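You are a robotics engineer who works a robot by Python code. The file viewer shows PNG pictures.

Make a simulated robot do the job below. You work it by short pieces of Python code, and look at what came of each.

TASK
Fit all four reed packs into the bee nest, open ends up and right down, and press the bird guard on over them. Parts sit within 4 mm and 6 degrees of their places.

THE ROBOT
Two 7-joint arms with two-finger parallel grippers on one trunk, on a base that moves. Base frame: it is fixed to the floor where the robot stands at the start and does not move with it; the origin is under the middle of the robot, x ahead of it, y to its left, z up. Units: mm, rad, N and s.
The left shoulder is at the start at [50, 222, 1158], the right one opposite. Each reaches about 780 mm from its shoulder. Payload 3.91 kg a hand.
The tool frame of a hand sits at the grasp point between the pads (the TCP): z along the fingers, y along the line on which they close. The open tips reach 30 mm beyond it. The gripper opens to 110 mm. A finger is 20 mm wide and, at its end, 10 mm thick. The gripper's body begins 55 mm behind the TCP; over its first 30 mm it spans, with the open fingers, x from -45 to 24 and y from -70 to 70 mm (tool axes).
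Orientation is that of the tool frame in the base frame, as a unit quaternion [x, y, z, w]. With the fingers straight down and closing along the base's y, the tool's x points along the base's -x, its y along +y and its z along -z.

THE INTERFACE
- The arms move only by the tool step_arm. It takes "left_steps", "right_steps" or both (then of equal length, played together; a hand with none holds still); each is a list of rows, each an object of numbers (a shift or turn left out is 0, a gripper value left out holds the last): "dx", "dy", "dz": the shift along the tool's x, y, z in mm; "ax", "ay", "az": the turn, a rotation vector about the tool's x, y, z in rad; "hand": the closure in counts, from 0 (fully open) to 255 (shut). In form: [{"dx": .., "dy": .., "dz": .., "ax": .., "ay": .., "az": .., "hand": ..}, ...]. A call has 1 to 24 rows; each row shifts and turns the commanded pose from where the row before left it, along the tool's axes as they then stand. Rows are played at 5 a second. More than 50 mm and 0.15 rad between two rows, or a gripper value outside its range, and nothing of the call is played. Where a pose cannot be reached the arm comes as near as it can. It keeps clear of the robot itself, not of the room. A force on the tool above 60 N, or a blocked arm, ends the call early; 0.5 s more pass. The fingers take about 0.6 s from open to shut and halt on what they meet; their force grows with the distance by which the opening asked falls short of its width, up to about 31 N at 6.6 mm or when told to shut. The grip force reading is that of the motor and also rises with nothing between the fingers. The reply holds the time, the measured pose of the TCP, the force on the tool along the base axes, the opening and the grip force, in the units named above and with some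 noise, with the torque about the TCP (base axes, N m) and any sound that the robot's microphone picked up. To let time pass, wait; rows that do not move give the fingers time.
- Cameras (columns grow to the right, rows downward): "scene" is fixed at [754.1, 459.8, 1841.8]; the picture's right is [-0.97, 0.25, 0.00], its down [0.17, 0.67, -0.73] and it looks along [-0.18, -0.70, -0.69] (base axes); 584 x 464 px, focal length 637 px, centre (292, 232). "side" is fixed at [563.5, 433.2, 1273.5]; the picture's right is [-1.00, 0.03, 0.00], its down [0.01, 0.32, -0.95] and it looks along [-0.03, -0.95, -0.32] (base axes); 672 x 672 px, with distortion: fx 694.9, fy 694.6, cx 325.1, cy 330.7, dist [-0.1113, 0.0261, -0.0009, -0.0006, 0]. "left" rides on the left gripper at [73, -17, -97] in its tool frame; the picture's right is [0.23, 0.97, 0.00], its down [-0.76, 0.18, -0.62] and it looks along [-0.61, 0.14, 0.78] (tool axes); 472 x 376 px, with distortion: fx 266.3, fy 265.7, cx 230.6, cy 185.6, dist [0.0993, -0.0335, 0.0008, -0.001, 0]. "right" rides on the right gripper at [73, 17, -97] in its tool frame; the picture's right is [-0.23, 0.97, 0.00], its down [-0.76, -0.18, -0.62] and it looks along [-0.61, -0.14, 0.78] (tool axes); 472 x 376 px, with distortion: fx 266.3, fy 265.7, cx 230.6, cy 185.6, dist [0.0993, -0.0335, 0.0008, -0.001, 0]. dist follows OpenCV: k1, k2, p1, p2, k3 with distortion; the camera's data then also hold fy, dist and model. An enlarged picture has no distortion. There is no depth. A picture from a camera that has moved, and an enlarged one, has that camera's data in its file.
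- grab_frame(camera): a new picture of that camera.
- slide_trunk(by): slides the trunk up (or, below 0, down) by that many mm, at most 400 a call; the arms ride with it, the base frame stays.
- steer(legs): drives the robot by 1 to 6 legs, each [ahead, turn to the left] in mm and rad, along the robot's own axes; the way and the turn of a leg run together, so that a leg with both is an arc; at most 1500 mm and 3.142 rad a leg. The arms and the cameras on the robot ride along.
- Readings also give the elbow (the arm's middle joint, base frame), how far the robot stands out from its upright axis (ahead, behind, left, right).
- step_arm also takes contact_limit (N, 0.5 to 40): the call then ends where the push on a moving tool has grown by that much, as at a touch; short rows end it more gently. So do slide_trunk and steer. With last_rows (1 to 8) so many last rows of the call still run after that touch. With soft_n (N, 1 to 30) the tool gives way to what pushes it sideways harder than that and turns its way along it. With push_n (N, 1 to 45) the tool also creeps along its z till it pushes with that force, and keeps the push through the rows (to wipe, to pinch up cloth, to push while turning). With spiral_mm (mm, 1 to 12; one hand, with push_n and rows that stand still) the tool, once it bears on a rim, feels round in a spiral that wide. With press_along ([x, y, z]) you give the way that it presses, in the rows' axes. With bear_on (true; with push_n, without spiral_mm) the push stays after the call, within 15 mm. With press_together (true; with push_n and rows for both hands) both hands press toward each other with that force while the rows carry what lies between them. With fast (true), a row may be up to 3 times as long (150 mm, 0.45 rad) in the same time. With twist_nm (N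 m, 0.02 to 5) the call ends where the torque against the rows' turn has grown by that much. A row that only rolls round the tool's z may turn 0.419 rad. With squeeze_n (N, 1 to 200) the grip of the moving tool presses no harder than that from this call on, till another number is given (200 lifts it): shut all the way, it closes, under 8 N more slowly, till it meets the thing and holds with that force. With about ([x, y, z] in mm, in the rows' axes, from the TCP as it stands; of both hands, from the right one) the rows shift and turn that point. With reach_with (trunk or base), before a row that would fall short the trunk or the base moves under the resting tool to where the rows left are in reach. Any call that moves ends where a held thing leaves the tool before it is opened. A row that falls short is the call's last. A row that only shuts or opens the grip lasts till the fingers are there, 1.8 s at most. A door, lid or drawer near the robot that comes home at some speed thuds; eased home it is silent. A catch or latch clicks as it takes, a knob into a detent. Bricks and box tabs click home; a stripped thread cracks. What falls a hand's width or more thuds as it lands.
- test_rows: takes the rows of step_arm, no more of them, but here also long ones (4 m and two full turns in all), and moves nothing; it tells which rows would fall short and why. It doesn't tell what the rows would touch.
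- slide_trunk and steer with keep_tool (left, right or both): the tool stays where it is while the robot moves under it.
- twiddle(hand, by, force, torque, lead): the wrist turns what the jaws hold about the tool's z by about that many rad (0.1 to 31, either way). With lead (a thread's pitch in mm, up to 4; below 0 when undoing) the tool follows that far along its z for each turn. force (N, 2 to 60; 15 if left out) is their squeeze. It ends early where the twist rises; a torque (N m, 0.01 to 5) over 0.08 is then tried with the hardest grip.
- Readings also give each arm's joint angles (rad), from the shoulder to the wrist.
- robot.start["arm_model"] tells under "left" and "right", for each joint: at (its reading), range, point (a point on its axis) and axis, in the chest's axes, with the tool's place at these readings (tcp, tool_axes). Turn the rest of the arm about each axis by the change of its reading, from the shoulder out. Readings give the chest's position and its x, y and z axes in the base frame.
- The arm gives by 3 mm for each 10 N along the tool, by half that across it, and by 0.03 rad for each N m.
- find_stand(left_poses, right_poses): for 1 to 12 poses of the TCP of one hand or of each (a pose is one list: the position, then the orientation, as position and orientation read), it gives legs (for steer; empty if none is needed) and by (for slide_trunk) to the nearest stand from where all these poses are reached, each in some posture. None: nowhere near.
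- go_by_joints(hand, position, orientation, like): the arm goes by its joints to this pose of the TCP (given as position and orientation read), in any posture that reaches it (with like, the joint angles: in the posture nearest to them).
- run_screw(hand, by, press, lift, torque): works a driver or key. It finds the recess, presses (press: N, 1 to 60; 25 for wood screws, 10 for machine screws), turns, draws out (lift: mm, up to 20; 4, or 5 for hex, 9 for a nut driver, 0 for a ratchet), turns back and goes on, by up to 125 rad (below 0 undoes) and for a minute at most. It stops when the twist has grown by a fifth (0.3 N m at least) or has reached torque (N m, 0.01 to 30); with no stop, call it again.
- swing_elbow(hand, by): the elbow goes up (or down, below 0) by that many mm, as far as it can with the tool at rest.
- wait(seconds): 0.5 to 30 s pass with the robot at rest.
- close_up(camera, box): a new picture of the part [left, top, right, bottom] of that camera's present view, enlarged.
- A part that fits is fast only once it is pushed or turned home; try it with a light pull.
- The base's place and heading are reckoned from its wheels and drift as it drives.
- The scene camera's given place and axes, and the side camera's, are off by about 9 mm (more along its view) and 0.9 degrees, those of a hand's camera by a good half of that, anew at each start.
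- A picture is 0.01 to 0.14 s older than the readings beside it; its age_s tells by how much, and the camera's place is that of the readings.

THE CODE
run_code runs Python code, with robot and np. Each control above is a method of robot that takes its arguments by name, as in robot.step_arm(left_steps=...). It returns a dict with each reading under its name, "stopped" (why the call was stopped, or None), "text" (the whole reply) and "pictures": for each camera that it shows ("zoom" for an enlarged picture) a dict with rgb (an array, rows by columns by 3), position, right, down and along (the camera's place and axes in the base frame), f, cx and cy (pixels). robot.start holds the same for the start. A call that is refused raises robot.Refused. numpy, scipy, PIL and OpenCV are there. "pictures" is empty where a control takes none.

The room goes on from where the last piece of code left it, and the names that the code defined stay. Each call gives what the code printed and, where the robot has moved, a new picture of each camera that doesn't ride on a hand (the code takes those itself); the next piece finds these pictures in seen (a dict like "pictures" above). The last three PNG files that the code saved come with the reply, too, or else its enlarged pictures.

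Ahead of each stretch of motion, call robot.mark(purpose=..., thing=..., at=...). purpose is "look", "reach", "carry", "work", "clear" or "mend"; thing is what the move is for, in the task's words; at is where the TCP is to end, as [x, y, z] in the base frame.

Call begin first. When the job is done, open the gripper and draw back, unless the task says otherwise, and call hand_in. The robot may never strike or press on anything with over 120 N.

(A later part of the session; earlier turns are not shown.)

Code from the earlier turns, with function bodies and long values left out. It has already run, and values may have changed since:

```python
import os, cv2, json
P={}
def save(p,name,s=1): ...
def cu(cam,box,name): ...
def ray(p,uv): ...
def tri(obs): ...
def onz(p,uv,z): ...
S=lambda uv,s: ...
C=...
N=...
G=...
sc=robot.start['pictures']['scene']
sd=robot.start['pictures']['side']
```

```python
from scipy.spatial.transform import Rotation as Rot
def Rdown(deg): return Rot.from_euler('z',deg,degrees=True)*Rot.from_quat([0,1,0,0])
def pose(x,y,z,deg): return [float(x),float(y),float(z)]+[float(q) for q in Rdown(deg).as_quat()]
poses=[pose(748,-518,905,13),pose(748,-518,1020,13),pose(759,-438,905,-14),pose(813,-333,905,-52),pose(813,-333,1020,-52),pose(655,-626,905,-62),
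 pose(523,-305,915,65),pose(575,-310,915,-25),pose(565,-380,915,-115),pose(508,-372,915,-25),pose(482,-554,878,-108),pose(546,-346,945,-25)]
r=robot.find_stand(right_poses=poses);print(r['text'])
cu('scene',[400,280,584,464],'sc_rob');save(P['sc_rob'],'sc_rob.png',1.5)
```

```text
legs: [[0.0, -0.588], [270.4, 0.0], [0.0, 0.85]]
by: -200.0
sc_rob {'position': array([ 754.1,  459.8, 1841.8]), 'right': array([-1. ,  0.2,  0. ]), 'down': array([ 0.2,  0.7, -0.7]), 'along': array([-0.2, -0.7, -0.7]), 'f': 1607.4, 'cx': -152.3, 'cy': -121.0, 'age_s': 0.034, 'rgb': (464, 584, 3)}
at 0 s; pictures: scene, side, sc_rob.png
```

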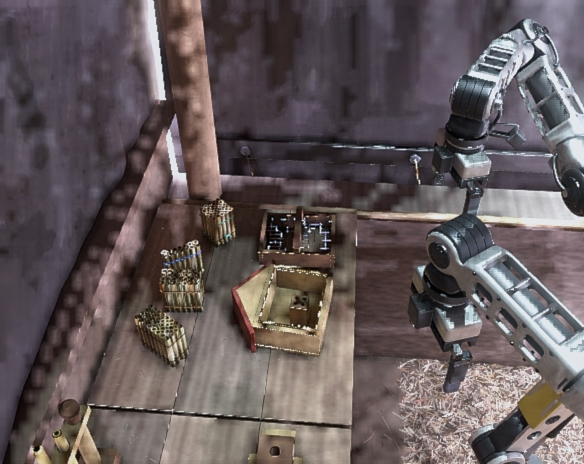

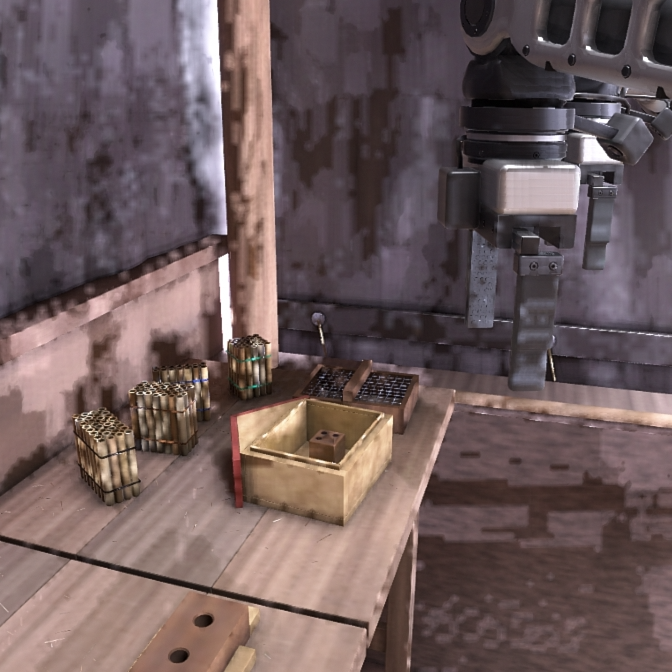

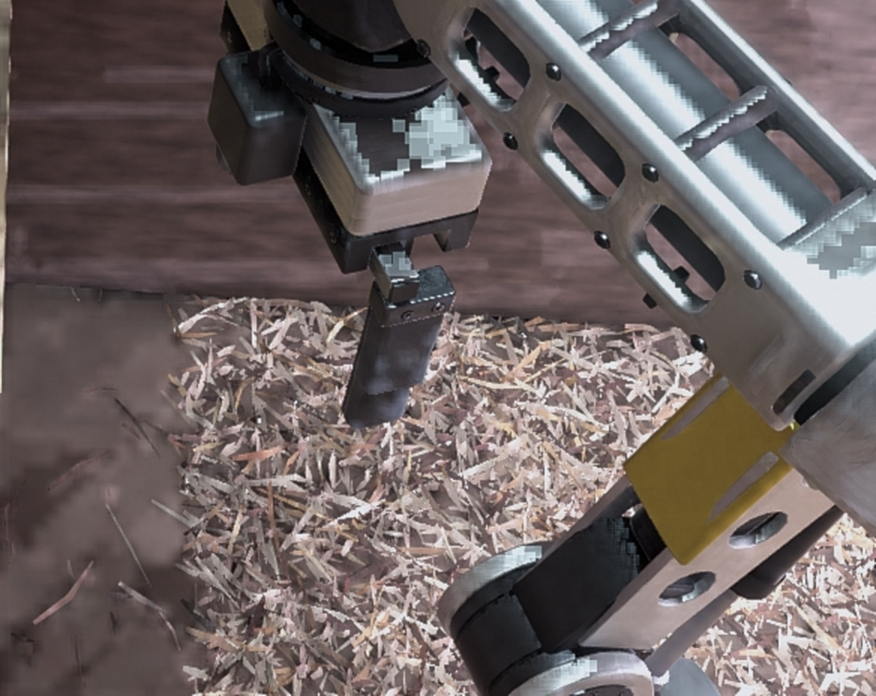

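```python
last=robot.start
def cur(h='right'):
    return np.array(last[h+'_position'],float),Rot.from_quat(last[h+'_orientation'])
def mkrow(p0,R0,p1,R1,hand=None):
    d=R0.inv().apply(np.array(p1,float)-p0);a=(R0.inv()*R1).as_rotvec()
    r=dict(dx=float(d[0]),dy=float(d[1]),dz=float(d[2]),ax=float(a[0]),ay=float(a[1]),az=float(a[2]))
    if hand is not None:r['hand']=int(round(hand))
    return r
def testseq(seq,h='right',shift=(0,0,0)):
    p,R=cur(h);rows=[]
    for x,y,z,dg in seq:
        q=np.array([x,y,z],float)-shift;Q=Rdown(dg);rows.append(mkrow(p,R,q,Q));p,R=q,Q
    r=robot.test_rows(**{h+'_steps':rows});print(r['text']);return r
sh=np.array([225,0,0])
testseq([(748,-518,1000,13),(748,-518,905,13),(748,-518,1020,13),(523,-305,1010,65),(523,-305,915,65),(523,-305,970,65),(759,-438,970,-14),(759,-438,905,-14),(759,-438,1020,-14),(575,-310,1010,-25),(575,-310,915,-25),(575,-310,970,-25),(813,-333,970,-52),(813,-333,905,-52),(813,-333,1020,-52),(565,-380,1020,-115),(565,-380,915,-115)],shift=sh)
testseq([(565,-380,970,-115),(655,-626,970,-62),(655,-626,905,-62),(655,-626,1020,-62),(508,-372,1020,-25),(508,-372,915,-25),(508,-372,970,-25),(482,-554,960,-108),(482,-554,878,-108),(482,-554,1000,-108),(546,-346,1000,-25),(546,-346,940,-25)],shift=sh)
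testseq([(508,-372,970,-25),(482,-554,960,72),(482,-554,878,72),(482,-554,1000,72),(546,-346,1000,-25),(546,-346,940,-25)],shift=sh)
testseq([(330,200,1132,0),(210,340,1132,0)],h='left')
for a,b in [((246,152),(319,319)),((415,160),(551,343))]: 
    X,e=tri([(sc,a),(sd,b)]);print('peg',X,e,X[0]*.334+X[1]*.943)
o,d=ray(sc,(480,440));print('knee',o+d*(-o[1]/d[1]))
```

```text
right hand would fall short: row 1, 2, 3, 4, 5, 6, 7, 8, 13, 14, 15 (row 1: joint 1, 7 at its end (1 is at the shoulder); short by 126.0 mm and 0.087 rad; another posture of the arm reaches the last pose; with reach_with the robot looks for a place from which the rows are in reach)
every row is in reach
right hand would fall short: row 2, 3, 4, 5 (row 2: joint 7 at its end (1 is at the shoulder); short by 116.0 mm and 1.065 rad; another posture of the arm reaches the last pose; with reach_with the robot looks for a place from which the rows are in reach)
left hand would fall short: row 2 (row 2: joint 6 at its end (1 is at the shoulder); short by 31.0 mm and 0.0 rad; another posture of the arm reaches the last pose; with reach_with the robot looks for a place from which the rows are in reach)
peg [ 535.6 -884.   845.5] [2.3, 2.3] -654.7464172268618
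peg [ 110.4 -753.4  836.3] [5.5, 5.5] -673.62331166986
knee [298.9   0.  812.3]
at 0 s; pictures: scene, side
```

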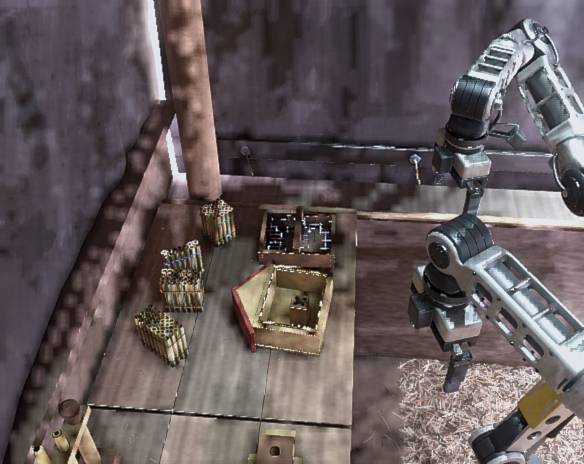

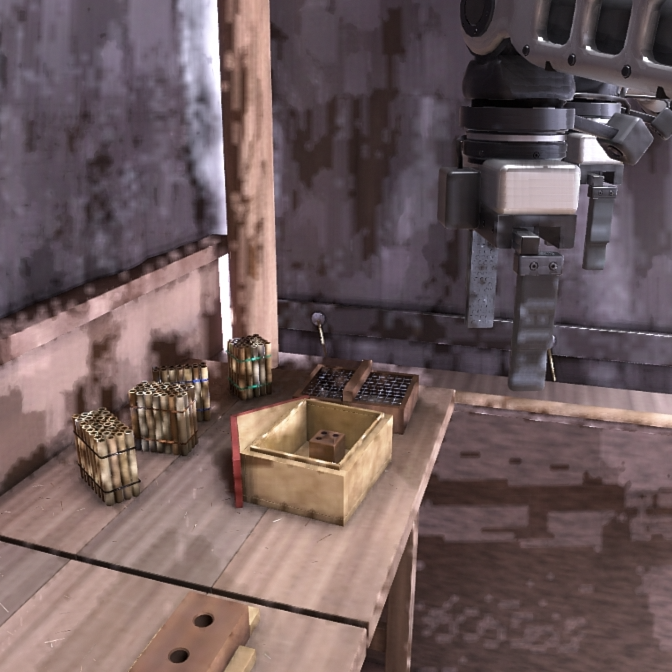

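```python
for uv,y in [((548,665),0),((440,605),-40),((512,690),40),((440,605),-60),((512,690),20)]:
    o,d=ray(P['sc_rob'],S(uv,1.5));print('knee',y,o+d*((y-o[1])/d[1]))
def testseq2(seq,base,hd,h='right'):
    p,R=cur(h);rows=[];B=Rot.from_euler('z',-hd,degrees=True);prev=0
    for x,y,z,dg in seq:
        q=B.apply(np.array([x-base[0],y-base[1],z],float));dg=dg-hd;Q=Rdown(dg);rw=mkrow(p,R,q,Q);rw['az']=float(-np.radians(dg-prev));prev=dg;rows.append(rw);p,R=q,Q
    r=robot.test_rows(**{h+'_steps':rows});print(r['text'])
s1=[(600,-420,1050,-80),(748,-518,960,-167),(748,-518,905,-167),(748,-518,1020,-167),(523,-305,1010,-115),(523,-305,915,-115),(523,-305,970,-115),(759,-438,970,-194),(759,-438,905,-194),(759,-438,1020,-194),(575,-310,1010,-205),(575,-310,915,-205),(575,-310,970,-205),(813,-333,970,-232),(813,-333,905,-232),(813,-333,1020,-232),(565,-380,1020,-115),(565,-380,915,-115)]
s1b=[(600,-420,1050,-80),(575,-310,970,-205),(813,-333,970,-52),(813,-333,905,-52),(813,-333,1020,-52),(565,-380,1020,-115),(565,-380,915,-115)]
s2=[(565,-380,970,-115),(655,-626,970,-152),(655,-626,905,-152),(655,-626,1020,-152),(508,-372,1020,-205),(508,-372,915,-205),(508,-372,970,-205),(482,-554,960,-108),(482,-554,878,-108),(482,-554,1000,-108),(546,-346,1000,-205),(546,-346,940,-205)]
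for s in (s1,s1b,s2): testseq2(s,(145,-70),28)
```

```text
knee 0 [246.1   0.  730.4]
knee -40 [285.3 -40.  735.1]
knee 40 [304.   40.  810.4]
knee -60 [266.5 -60.  690.8]
knee 20 [282.5  20.  761.2]
every row is in reach
every row is in reach
every row is in reach
at 0 s; pictures: scene, side
```

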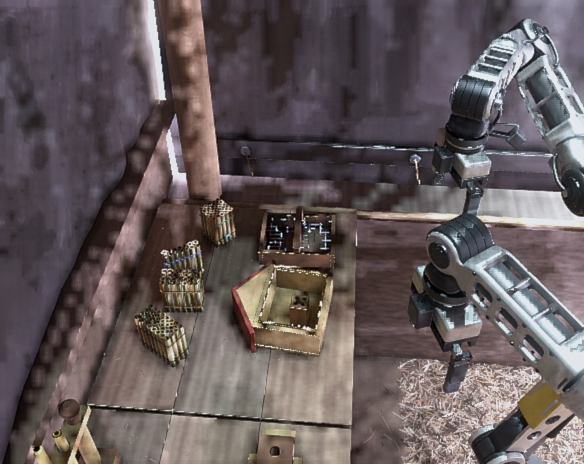

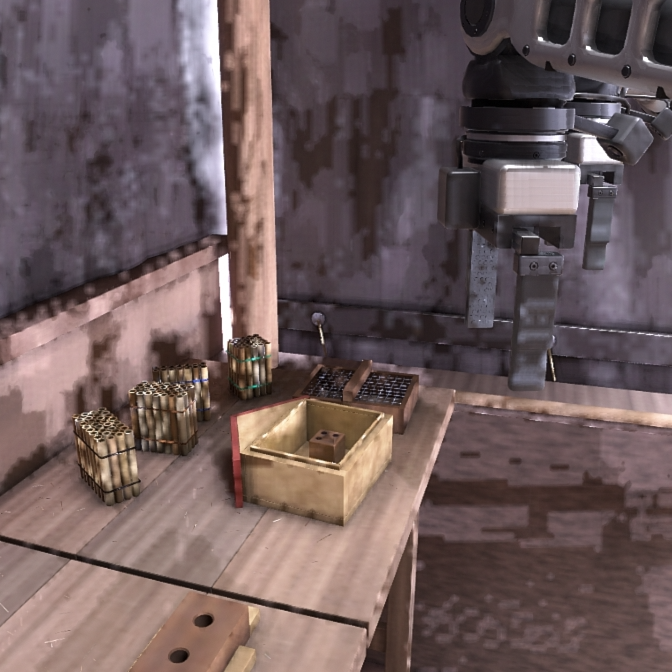

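```python
robot.mark(purpose='reach',thing='reed packs',at=[524,-191,1134])
last=robot.steer(legs=[[0,-0.485],[157,0],[0,1.0]])
print(last['text'])
```

```text
t: 5.5
left_position: [520.8, 138.1, 1134.4]
left_orientation: [-0.255, 0.967, 0.0, -0.001]
left_contact_force: [0.2, -0.2, 0.2]
left_ft_torque: [-0.02, 0.02, -0.03]
left_opening: 109.8
left_grasp_force: 0.1
left_joint angles: [1.958, 0.183, -1.541, 1.384, -1.211, 1.733, -1.904]
left_elbow: [294.7, 313.7, 1271.7]
right_position: [524.3, -193.3, 1136.0]
right_orientation: [-0.255, 0.967, 0.0, 0.0]
right_contact_force: [-0.7, -0.9, -0.1]
right_ft_torque: [-0.01, -0.03, -0.01]
right_opening: 109.9
right_grasp_force: 0.0
right_joint angles: [-0.021, 1.965, 0.536, 2.244, -0.944, 1.684, -2.316]
right_elbow: [443.5, -469.1, 1277.6]
trunk travel left (down, up): [-400.0, 82.0]
robot x, y, heading: [140.6, -74.2, 0.516]
stands out: [480.0, 293.0, 315.0, 566.0]
chest position: [140.6, -73.5, 1157.8]
chest axes: [[0.8692, 0.4944, 0.0001], [-0.4944, 0.8692, 0.0002], [0.0, -0.0002, 1.0]]
at 5 s; pictures: scene, side
```

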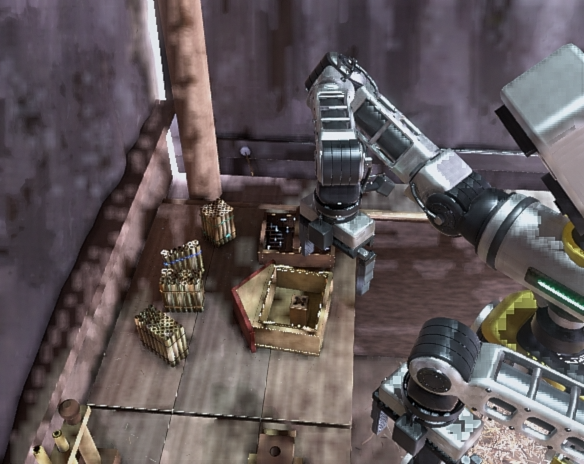

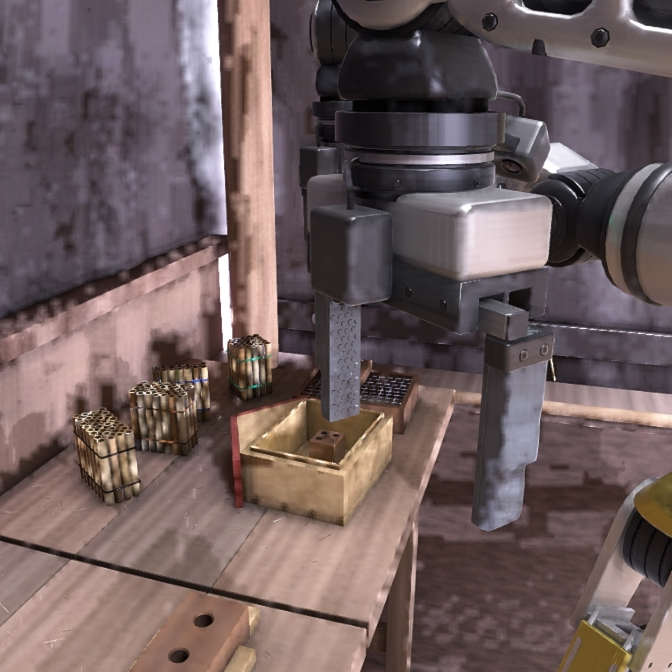

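```python
from scipy.interpolate import PchipInterpolator
from scipy.spatial.transform import Slerp
def yaw_of(R,near=None):
    y=R.apply([0,1,0]);a=np.degrees(np.arctan2(-y[0],y[1]))
    if near is not None:a=near+((a-near+180)%360-180)
    return a
YAW={'right':29.5,'left':29.5}
def cnt(mm): return float(np.clip(255*(1-mm/110),0,255))
def plan(wps,h='right',open_to=None,vmax=42,wmax=0.135,n=None,start=None,Rend=None):
    """wps: list of (x,y,z,yaw). Smooth path, eased at both ends."""
    p0,R0=cur(h) if start is None else start
    y0=yaw_of(R0,YAW[h])
    W=np.array([[*p0,y0]]+[list(w) for w in wps],float)
    seg=np.maximum(np.linalg.norm(np.diff(W[:,:3],axis=0),axis=1)/vmax,np.abs(np.radians(np.diff(W[:,3])))/wmax)+1e-3
    s=np.r_[0,np.cumsum(seg)];f=PchipInterpolator(s,W)
    ss=np.linspace(0,s[-1],400);Q=f(ss)
    c=np.r_[0,np.cumsum(np.maximum(np.linalg.norm(np.diff(Q[:,:3],axis=0),axis=1)/vmax,np.abs(np.radians(np.diff(Q[:,3])))/wmax)+1e-9)]
    if n is None:n=int(np.ceil(c[-1]))+1
    w=np.ones(n)
    if n>=3:w[0]=w[-1]=0.5
    t=np.cumsum(w)/w.sum()*c[-1];pts=f(np.interp(t,c,ss))
    rows=[];p,R=p0,R0;o0=last[h+'_opening']
    for i,q in enumerate(pts):
        Rq=Rdown(q[3]);hand=None
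        if open_to is not None:hand=cnt(o0+(open_to-o0)*min(1,(i+1)/max(1,min(n,5))))
        rows.append(mkrow(p,R,q[:3],Rq,hand));p,R=q[:3],Rq
    return rows
def rep(r):
    p,R=cur('right');YAW['right']=yaw_of(R,YAW['right']);z=R.apply([0,0,1])
    print('t',r['t'],'stopped',r['stopped'],'pos',p,'yaw %.2f'%YAW['right'],'tilt(deg) %.2f %.2f'%tuple(np.degrees(z[:2])),'F',r['right_contact_force'],'T',r['right_ft_torque'],'open',r['right_opening'],'gf',r['right_grasp_force'])
    print(' q',r['right_joint angles'],'elbow',r['right_elbow'],'chest',r['chest position'],'base',r['robot x, y, heading'])
    extra=[l for l in r['text'].split('\n') if l.split(':')[0] not in robot.start or l.startswith('stopped')]
    if extra:print(' >>',extra)
def run(rows,yaw=None,**kw):
    global last
    last=robot.step_arm(right_steps=rows,**kw)
    if yaw is not None:YAW['right']=yaw
    rep(last);return last
def go(wps,open_to=None,vmax=42,n=None,**kw):
    rows=plan(wps,open_to=open_to,vmax=vmax,n=n);print(len(rows),'rows')
    for i in range(0,len(rows),24): r=run(rows[i:i+24],yaw=wps[-1][3],**kw)
    return r
POSE={}
def snap(name,box=None,s=2,cam='right'):
    r=robot.grab_frame(camera=cam) if box is None else robot.close_up(camera=cam,box=box)
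    p=r['pictures'][cam if box is None else 'zoom'];P[name]=p;POSE[name]=cur('right');save(p,name+'.png',s);return p
snap('r1')
rr=plan([(600,-335,1055,-62)]);lr=plan([(360,236,1134,29.5)],h='left',n=len(rr));print(len(rr))
print(robot.test_rows(right_steps=rr,left_steps=lr)['text'])
robot.mark(purpose='reach',thing='blue-tied reed pack',at=[600,-335,1055])
run(rr,yaw=-62,left_steps=lr)
snap('r2');
```

```text
13
every row is in reach
t 9.0 stopped None pos [ 600.7 -335.6 1056.5] yaw -62.10 tilt(deg) -0.22 -0.14 F [0.4, -0.2, -0.2] T [-0.01, 0.03, -0.04] open 109.9 gf 0.1
 q [0.614, 2.07, -0.607, 2.066, -1.183, 1.447, -1.361] elbow [371.1, -505.9, 1275.0] chest [140.6, -73.2, 1157.3] base [140.6, -74.1, 0.518]
 >> ["left joints allow a turn about the tool's z of: [1.222, -5.236]", "right joints allow a turn about the tool's z of: [4.712, -1.571]"]
at 9 s; pictures: scene, side, r1.png, r2.png
```

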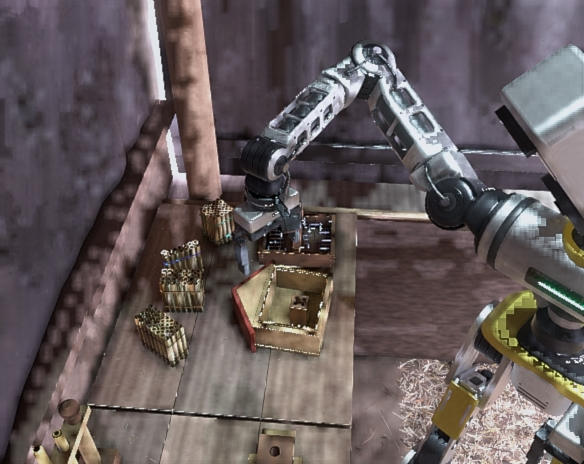

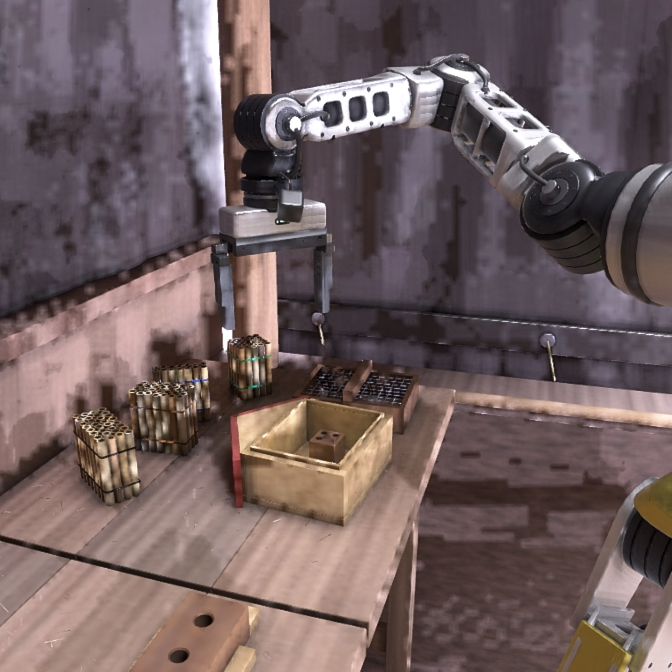

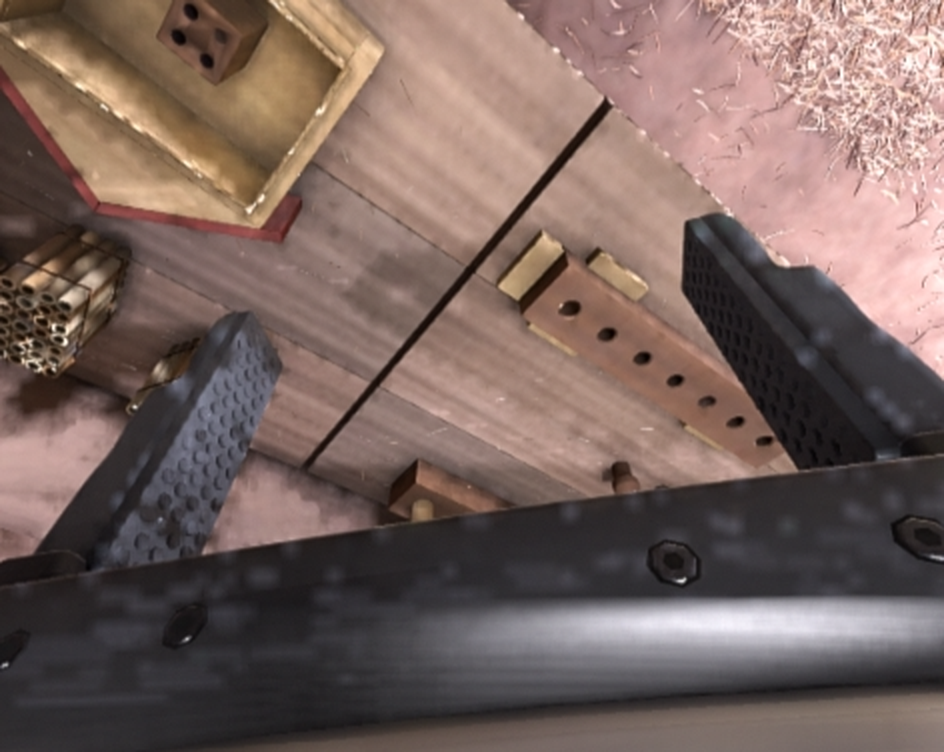

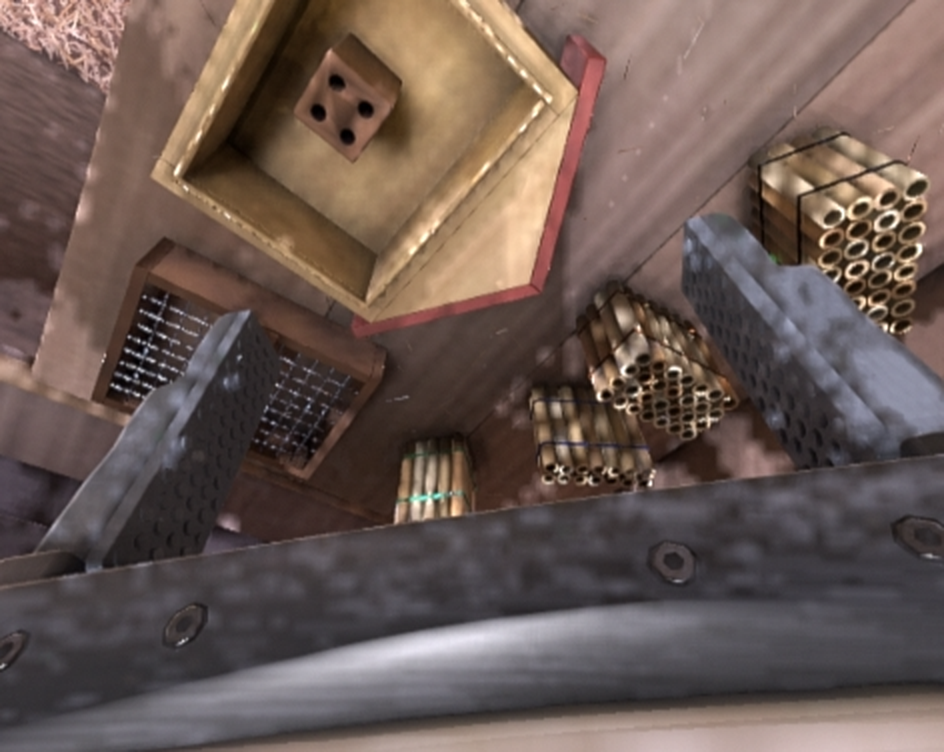

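```python
snap('r2n',[70,0,310,180],2.5)
snap('r2p',[255,50,472,255],2.5)
snap('sd_f2',[200,215,345,345],1.5,cam='side');
```

```text
at 9 s; pictures: r2n.png, r2p.png, sd_f2.png
```

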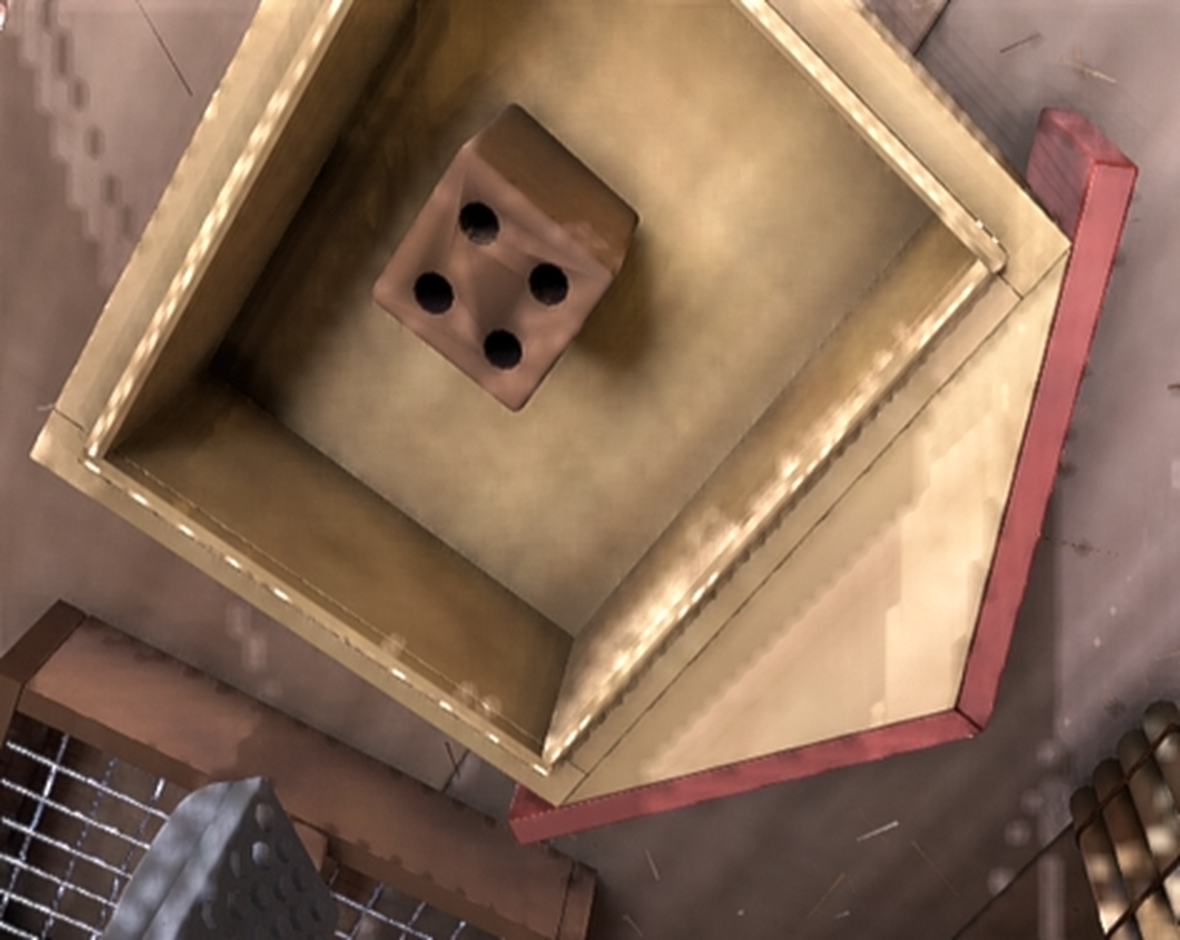

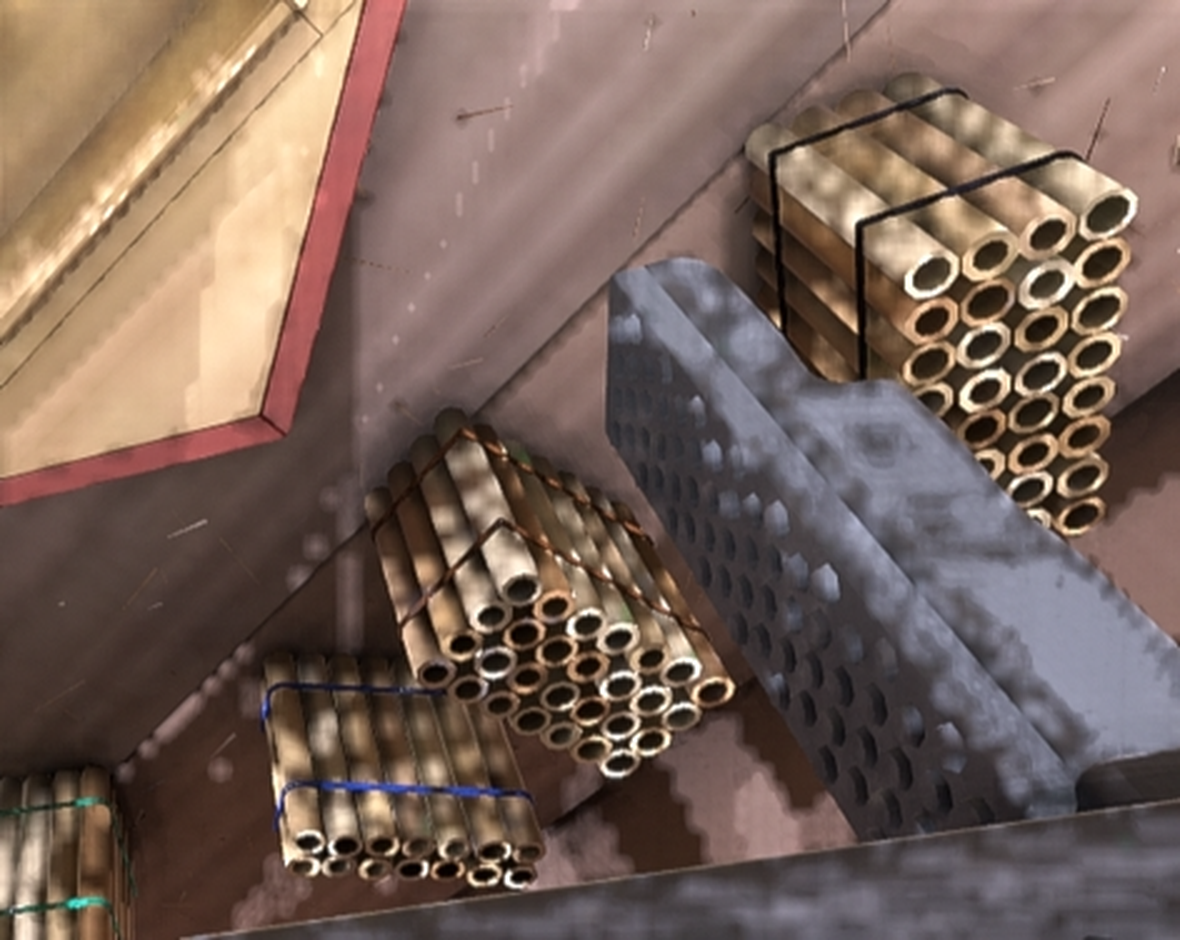

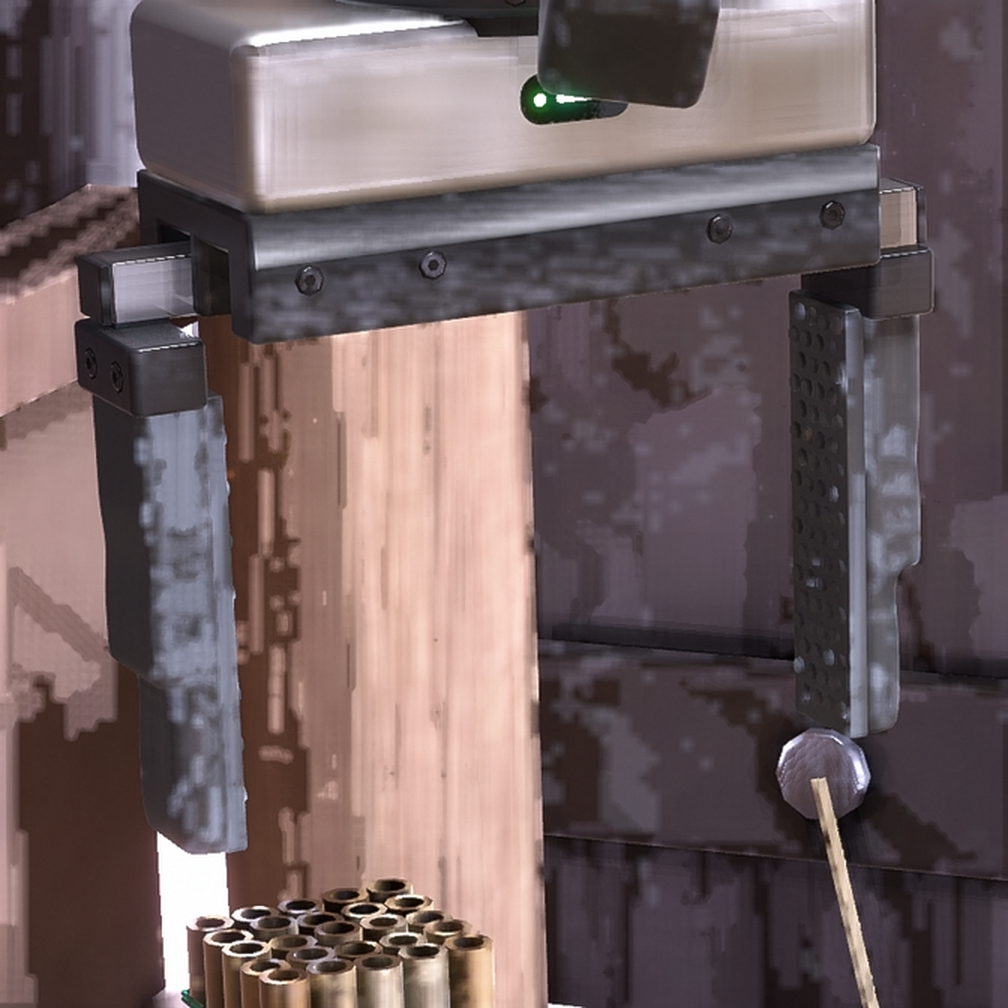

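```python
POSE['right0']=(np.array(robot.start['right_position']),Rot.from_quat(robot.start['right_orientation']))
for n in ['right0','r1','r2','r2n','r2p']:
    p,R=POSE[n];q=P[n]
    print(n,R.inv().apply(q['position']-p),np.round(R.inv().apply(q['along']),4).tolist(),np.round(R.inv().apply(q['right']),4).tolist(),q['position'])
r=robot.grab_frame(camera='right');print(r.keys());print(r['text'])
```

```text
right0 [ 70.7  19.9 -98. ] [-0.6075, -0.143, 0.7814] [-0.2254, 0.9742, 0.003] [ 204.1 -276.  1232.6]
r1 [ 71.6  17.7 -98.2] [-0.6074, -0.1425, 0.7814] [-0.2282, 0.9736, 0.0002] [ 453.3 -213.2 1234.2]
r2 [ 73.3  18.5 -96. ] [-0.6067, -0.1418, 0.7822] [-0.2263, 0.974, 0.0009] [ 583.1 -261.9 1152.4]
r2n [ 73.3  18.5 -96. ] [-0.6067, -0.1418, 0.7822] [-0.2263, 0.974, 0.0009] [ 583.1 -261.9 1152.4]
r2p [ 73.3  18.5 -96. ] [-0.6067, -0.1418, 0.7822] [-0.2263, 0.974, 0.0009] [ 583.1 -261.9 1152.4]
dict_keys(['stopped', 'text', 'taken', 'pictures'])
taken
at 9 s; pictures: none, as the robot has not moved
```

```python
from scipy.optimize import least_squares
# observation store: (picture name, point name, uv in picture px)
OBS=[]
def add(pic,s,d):
    for k,uv in d.items(): OBS.append((pic,k,np.array(S(uv,s))))
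for k,(a,ua,b,ub) in C.items():
    add(a,1,{k+str(i):u for i,u in enumerate(ua)});add(b,1.6,{k+str(i):u for i,u in enumerate(ub)})
for D_,names in ((N,['sc_nest2','sd_nest2','r_nest']),(G,['sc_guard','sd_guard','r_guard'])):
    for k,v in D_.items():
        for n,s,uv in zip(names,[2,1.5,2],v):
            if uv and not (k=='gC' and n=='r_guard'): add(n,s,{k:uv})
add('r2n',2.5,dict(h4=(479,222),h3=(548,284),h2=(433,292),h1=(503,349),B=(30,456),C=(1070,243),D=(557,807),apex=(958,708),fl=(574,637)))
add('r2p',2.5,dict(black0=(1108,212),black1=(931,275),black3=(1079,516),brown1=(519,588),brown0=(712,690),brown2=(433,672),brown3=(619,764),blue1=(308,841),blue0=(528,852),blue2=(302,866),blue3=(520,877),apex=(264,414)))
add('r1',2,dict(h4=(222,37),h3=(206,60),h1=(178,36),h2=(191,11),A=(384,48),C=(256,228),apex=(100,203)))
# finger corners: F(sx)(sy)
add('r2p',2.5,{'F++':(612,275),'F-+':(608,437)});add('r_guard',2,{'F+-':(521,115),'F--':(636,330)})
add('sd_f2',1.5,{'F++':(246,850),'F+-':(852,738),'F--':(797,712)})
CAM={};STOP={};OPEN={}
def reg(n,cam,stop): CAM[n]=cam;STOP[n]=stop
for n in P:
    cam='scene' if n.startswith('sc') else 'side' if n.startswith('sd') else 'right'
    reg(n,cam,None)
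for n in ['r_nest','r_guard','right0']:STOP[n]=0
STOP['r1']=1
for n in ['r2','r2n','r2p','sd_f2']:STOP[n]=2
M0=np.array([73,17,-97.]);al=np.array([-0.607,-0.1416,0.782]);al/=np.linalg.norm(al);ri=np.array([-0.2272,0.9738,0]);ri-=al*(al@ri);ri/=np.linalg.norm(ri)
MR0=np.stack([ri,np.cross(al,ri),al],1)
def camR(p):
    U,_,V=np.linalg.svd(np.stack([p['right'],p['down'],p['along']],1));return U@V
def toolpose(n):
    p,R=POSE[n];q=P[n];Rc=Rot.from_matrix(camR(q)@MR0.T);Rm=Rot.concatenate([R,Rc]).mean()
    return (p+q['position']-Rm.apply(M0))/2,Rm
TP={0:toolpose('right0'),1:toolpose('r1'),2:toolpose('r2')};OPEN={0:109.9,1:109.9,2:109.9}
def norm_uv(p,uv):
    if p.get('dist') is not None:
        K=np.array([[p['f'],0,p['cx']],[0,p['fy'],p['cy']],[0,0,1]])
        return cv2.undistortPoints(np.array([[uv]],float),K,np.array(p['dist']))[0,0]
    return np.array([(uv[0]-p['cx'])/p['f'],(uv[1]-p['cy'])/p['f']])
FIX={'scene':(np.array(sc['position']),camR(sc)),'side':(np.array(sd['position']),camR(sd))}
SOL={}
def getv(k,n): return SOL.get(k,np.zeros(n))
def tool_at(st,V=None):
    V=V or SOL;d=V.get(('s',st),np.zeros(6));p,R=TP[st];return p+d[:3],Rot.from_rotvec(d[3:]/1000).as_matrix()@R.as_matrix()
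def cam_at(cam,st,V=None):
    V=V or SOL;d=V.get(('c',cam),np.zeros(6));dR=Rot.from_rotvec(d[3:]/1000).as_matrix()
    if cam in FIX:
        o,R=FIX[cam];o=o+d[:3];R=R@dR
        e=V.get('odo',np.zeros(3));Z=Rot.from_rotvec([0,0,e[2]/1000]).as_matrix();return Z@o+[e[0],e[1],0],Z@R
    p,R=tool_at(st,V);o=p+R@(M0+d[:3]);R=R@MR0@dR
    if st==0:
        e=V.get('odo',np.zeros(3));Z=Rot.from_rotvec([0,0,e[2]/1000]).as_matrix();return Z@o+[e[0],e[1],0],Z@R
    return o,R
def point_at(k,st,V):
    if k[0]=='F' or k[0]=='T':
        p,R=tool_at(st,V)
        if k[0]=='F':
            f=V.get('fing',np.zeros(3));sx=1 if k[1]=='+' else -1;sy=1 if k[2]=='+' else -1
            X=p+R@np.array([sx*(10+f[0]),sy*(OPEN[st]/2+f[1]),30+f[2]])
        else: X=p+R@V[('p',k)]
        if st==0:
            e=V.get('odo',np.zeros(3));X=Rot.from_rotvec([0,0,e[2]/1000]).apply(X)+[e[0],e[1],0]
        return X
    return V[('p',k)]
def BA(verbose=True):
    keys={('c','scene'):[6,6,6,9,9,9],('c','side'):[6,6,6,9,9,9],('c','right'):[3,3,3,5,5,5],'odo':[3,3,10],'fing':[.7,.7,.3]}
    for st in TP: keys[('s',st)]=[.7,.7,.7,1.5,1.5,1.5]
    pts=sorted({k for _,k,_ in OBS if k[0]!='F'})
    for k in pts:
        if ('p',k) not in SOL:
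            ob=[(P[n],uv) for n,kk,uv in OBS if kk==k]
            if k[0]=='T':
                st=[STOP[n] for n,kk,uv in OBS if kk==k][0];ob=[(P[n],uv) for n,kk,uv in OBS if kk==k and STOP[n]==st];SOL[('p',k)]=TP[st][1].inv().apply(tri(ob)[0]-TP[st][0])
            else: SOL[('p',k)]=tri(ob)[0]
    order=list(keys)+[('p',k) for k in pts];sz=[len(keys[k]) if k in keys else 3 for k in order];ix=np.r_[0,np.cumsum(sz)]
    x0=np.concatenate([getv(k,n) for k,n in zip(order,sz)]);nuv=[norm_uv(P[n],uv) for n,k,uv in OBS]
    def un(x): return {k:x[ix[i]:ix[i+1]] for i,k in enumerate(order)}
    def res(x,raw=False):
        V=un(x);cc={};out=[]
        for (n,k,uv),m in zip(OBS,nuv):
            key=(CAM[n],STOP[n] if CAM[n]=='right' else None)
            if key not in cc: cc[key]=cam_at(*key,V)
            o,R=cc[key];Y=R.T@(point_at(k,STOP[n],V)-o);e=(Y[:2]/Y[2]-m)
            out.append(e*Y[2] if raw else e/np.hypot(0.7/P[n]['f'],(0.4 if k[0]=='F' else 0.15)/Y[2]))
        if raw:return out
        return np.concatenate(out+[V[k]/np.array(s) for k,s in keys.items()])
    s=least_squares(res,x0,loss='soft_l1',f_scale=2);SOL.update({k:v.copy() for k,v in un(s.x).items()})
    cov=np.sqrt(np.diag(np.linalg.pinv(s.jac.T@s.jac)));sg=un(cov);e=res(s.x,True)
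    print('rms mm',np.sqrt(np.mean(np.square(e))).round(2),'worst',[(OBS[i][0],OBS[i][1],np.round(e[i],1).tolist()) for i in np.argsort([-np.linalg.norm(x) for x in e])[:6]])
    if verbose:
        for k in order: print(k,SOL[k],'+-',sg[k])
BA()
```

```text
rms mm 0.82 worst [('r1', 'A', [-6.3, 10.2]), ('r1', 'C', [2.9, -0.7]), ('r1', 'apex', [0.6, -1.5]), ('r1', 'h4', [-1.1, -0.5]), ('r2p', 'apex', [-0.8, -0.1]), ('sd_nest2', 'apex', [-0.7, -0.2])]
('c', 'scene') [-2.2  4.3 11.  -1.6 -6.4  7.5] +- [3.6 3.7 4.5 2.7 2.9 3. ]
('c', 'side') [ 2.3 -5.3 -2.5  1.1 -3.8  2.7] +- [2.6 3.2 2.3 2.7 2.9 2.6]
('c', 'right') [-0.1 -0.8  4.9 -5.1  1.5 -2.8] +- [0.5 0.5 0.7 2.3 2.7 2.2]
odo [ 1.8  1.5 -4.9] +- [1.7 1.7 2.5]
fing [-0.1  0.7 -0. ] +- [0.2 0.3 0.3]
('s', 0) [ 0.1  0.1  0.7 -0.1 -0.5 -0.4] +- [0.7 0.7 0.7 1.4 1.4 1.5]
('s', 1) [ 0.5 -0.4 -0.3 -0.1 -0.1  0.1] +- [0.7 0.7 0.7 1.4 1.4 1.5]
('s', 2) [-0.6  0.3 -0.4  0.1  0.1  0.6] +- [0.7 0.7 0.7 1.4 1.4 1.5]
('p', 'A') [ 527.2 -246.8  869.4] +- [0.8 0.8 1.1]
('p', 'A0') [ 527.2 -246.2  803.6] +- [0.8 0.9 1.4]
('p', 'B') [ 453.7 -398.6  869.3] +- [0.9 0.9 1.3]
('p', 'B0') [ 453.4 -398.9  802.9] +- [0.9 1.  1.5]
('p', 'C') [ 646.8 -304.7  869.2] +- [0.8 0.8 1.2]
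('p', 'D') [ 573.4 -456.4  869.7] +- [0.9 1.1 1.4]
('p', 'apex') [ 659.5 -404.4  869.1] +- [0.9 1.  1.3]
('p', 'black0') [ 809.2 -302.   889.9] +- [1.3 1.1 1.2]
('p', 'black1') [ 782.  -323.2  890.5] +- [1.2 1.  1.2]
('p', 'black2') [ 831.5 -388.5  889.6] +- [1.4 1.4 1.4]
('p', 'black3') [ 859.  -367.6  890.8] +- [1.5 1.3 1.3]
('p', 'blue0') [ 787.3 -519.3  889.8] +- [1.4 1.7 1.5]
('p', 'blue1') [ 719.1 -533.4  889.5] +- [1.2 1.7 1.5]
('p', 'blue2') [ 721.3 -543.7  890.4] +- [1.3 1.7 1.6]
('p', 'blue3') [ 789.6 -529.9  890.5] +- [1.4 1.7 1.6]
('p', 'brown0') [ 803.7 -442.6  890.9] +- [1.4 1.4 1.4]
('p', 'brown1') [ 736.5 -425.1  890.3] +- [1.1 1.2 1.3]
('p', 'brown2') [ 727.6 -458.6  889.6] +- [1.1 1.4 1.4]
('p', 'brown3') [ 794.9 -477.2  889. ] +- [1.4 1.5 1.5]
('p', 'fl') [ 567.6 -439.4  812.7] +- [0.9 1.3 1.6]
('p', 'gA') [ 427.4 -470.3  844.3] +- [1.  1.2 1.5]
('p', 'gA0') [ 427.1 -470.9  803. ] +- [1.  1.2 1.7]
('p', 'gB') [ 385.7 -596.9  844.1] +- [1.3 1.7 1.8]
('p', 'gC') [ 587.4 -525.8  842. ] +- [1.  1.6 1.7]
('p', 'gD') [ 545.9 -651.5  843. ] +- [1.3 2.2 2. ]
('p', 'green0') [ 669.6 -608.6  890.3] +- [1.3 1.9 1.7]
('p', 'green1') [ 628.5 -629.6  890.5] +- [1.2 2.  1.7]
('p', 'green2') [ 649.5 -670.9  890.1] +- [1.4 2.2 1.8]
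('p', 'green3') [ 690.7 -650.1  888.9] +- [1.4 2.2 1.8]
('p', 'h1') [ 546.1 -351.9  869.8] +- [0.8 0.8 1.2]
('p', 'h2') [ 531.7 -344.8  870. ] +- [0.8 0.8 1.2]
('p', 'h3') [ 552.8 -337.6  869.7] +- [0.7 0.8 1.2]
('p', 'h4') [ 538.7 -330.2  869.7] +- [0.7 0.8 1.2]
('p', 'hf') [ 466.1 -622.5  861.5] +- [1.2 2.  1.8]
('p', 'hn') [ 506.2 -498.6  860.4] +- [1.  1.5 1.6]
('p', 'lipA') [ 530.9 -258.6  877.5] +- [0.8 1.1 1.3]
('p', 'lipB') [ 466.1 -393.2  876.2] +- [0.9 1.3 1.4]
('p', 'lipC') [ 634.7 -310.5  876. ] +- [0.8 1.2 1.3]
at 9 s; pictures: none, as the robot has not moved
```

```python
OBS=[o for o in OBS if not (o[0]=='r1' and o[1] in('A','C'))]
BA(False)
snap('sc_wall',[0,80,260,420],2,cam='scene');snap('sd_wall',[0,200,300,500],1.5,cam='side');
```

```text
rms mm 0.22 worst [('r1', 'apex', [0.6, -1.4]), ('r1', 'h4', [-1.2, -0.2]), ('r2p', 'apex', [-0.9, -0.1]), ('sd_nest2', 'apex', [-0.7, -0.2]), ('r2p', 'brown2', [0.3, 0.6]), ('r_nest', 'B0', [0.1, -0.6])]
at 9 s; pictures: sc_wall.png, sd_wall.png
```

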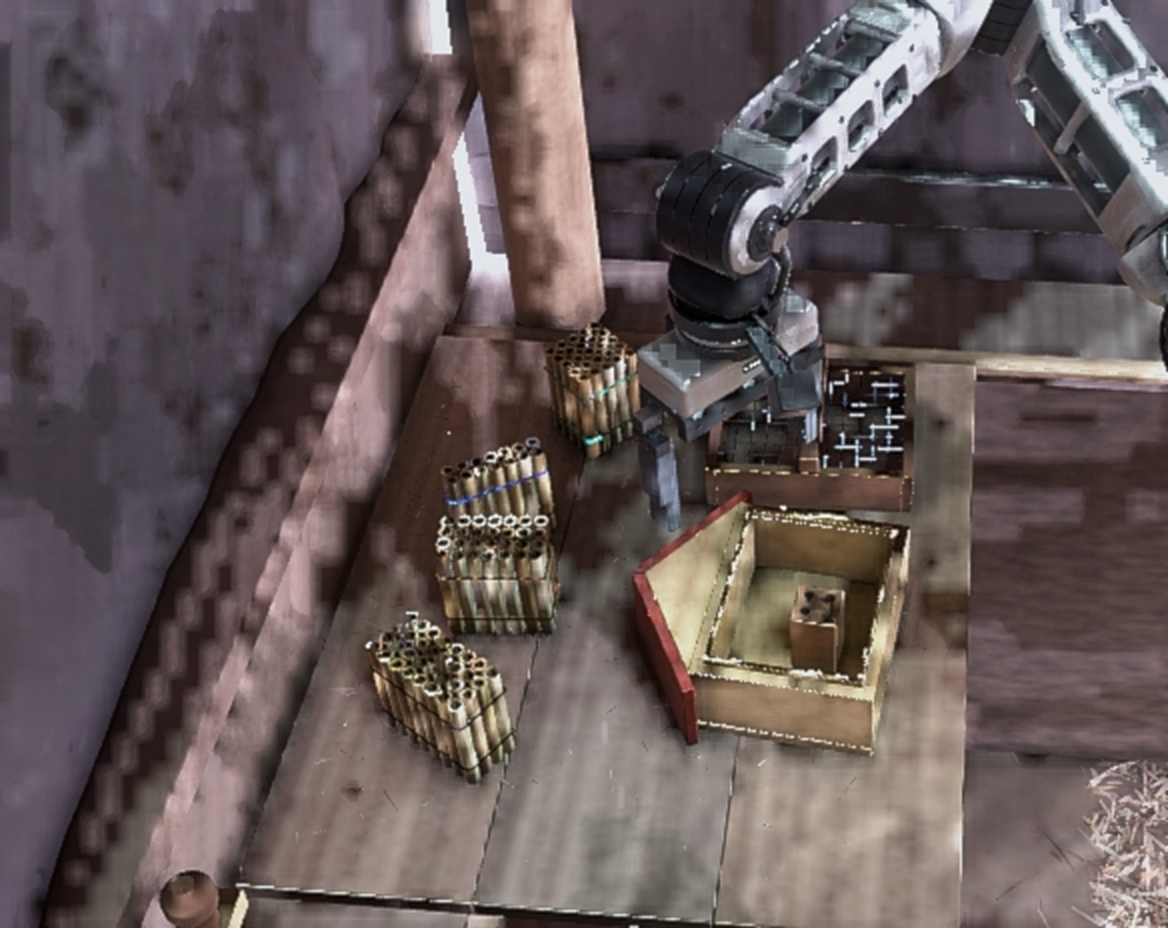

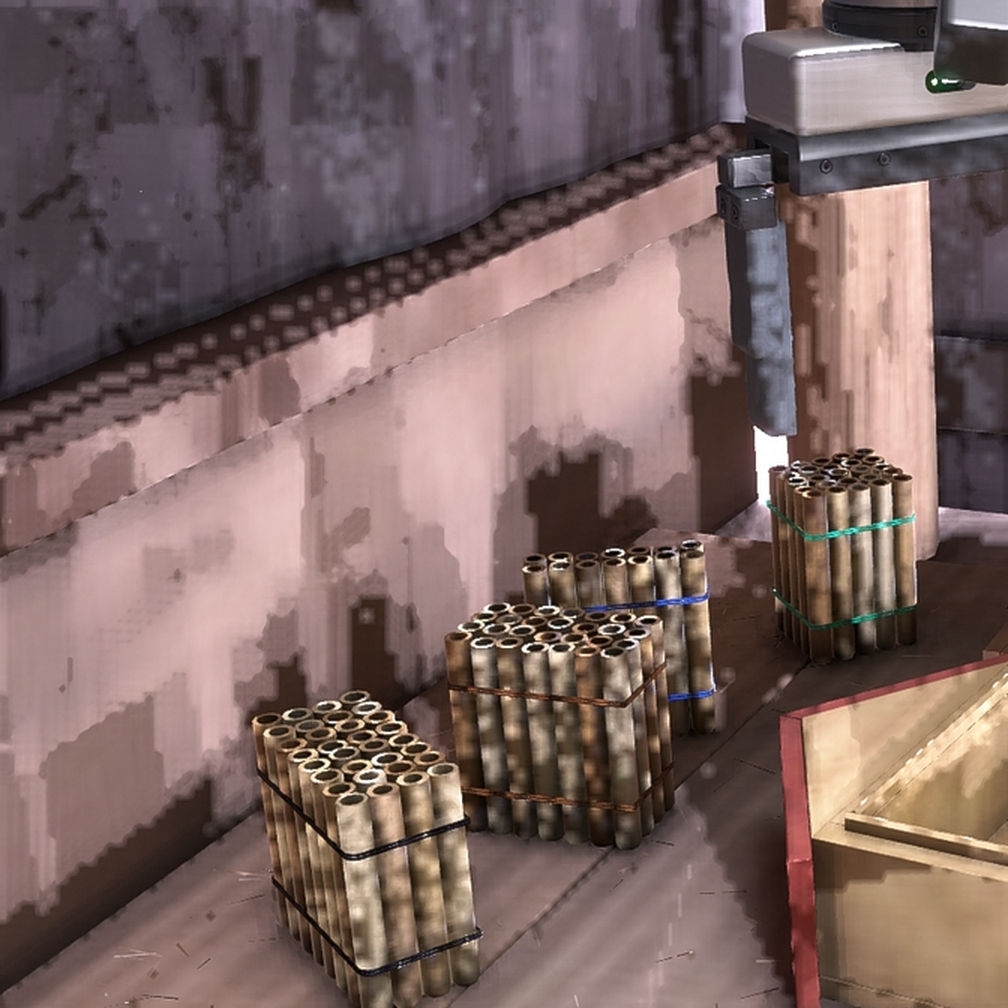

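```python
def cray(n,uv,s=1):
    o,R=cam_at(CAM[n],STOP[n]);m=norm_uv(P[n],np.array(S(uv,s),float));d=R@np.r_[m,1];return o,d/np.linalg.norm(d)
def ctri(obs):
    A=np.zeros((3,3));b=np.zeros(3);rs=[]
    for n,uv,s in obs:
        o,d=cray(n,uv,s);M=np.eye(3)-np.outer(d,d);A+=M;b+=M@o;rs.append((o,M))
    X=np.linalg.solve(A,b);return X,[round(float(np.linalg.norm(M@(X-o))),2) for o,M in rs]
def conz(n,uv,s,z):
    o,d=cray(n,uv,s);return o+d*(z-o[2])/d[2]
reg('sc_wall','scene',2);reg('sd_wall','side',2)
o,d1=cray('sd_wall',(715,165),1.5);_,d2=cray('sd_wall',(0,475),1.5);nn=np.cross(d1,d2)
for uv in [(475,85),(300,497),(125,910)]:
    a,d=cray('sc_wall',uv,2);X=a+d*((o-a)@nn)/(d@nn);print('rail',X,'n',X[0]*.9426-X[1]*.334)
for uv in [(440,337),(240,885)]:
    X=conz('sc_wall',uv,2,802);print('far edge',X,'n',X[0]*.9426-X[1]*.334)
snap('sd_h',[200,130,345,270],1.2,cam='side');snap('sc_h',[225,170,320,250],1.5,cam='scene');
```

```text
rail [ 709.7 -877.8 1011.1] n 962.0952365419494
rail [ 884.2 -407.5 1010.1] n 969.5647886346529
rail [ 992.1 -116.1 1009.6] n 973.8940308043589
far edge [ 780.3 -797.   802. ] n 1001.6938281083254
far edge [ 974.1 -258.   802. ] n 1004.3418604899957
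at 9 s; pictures: sd_h.png, sc_h.png
```

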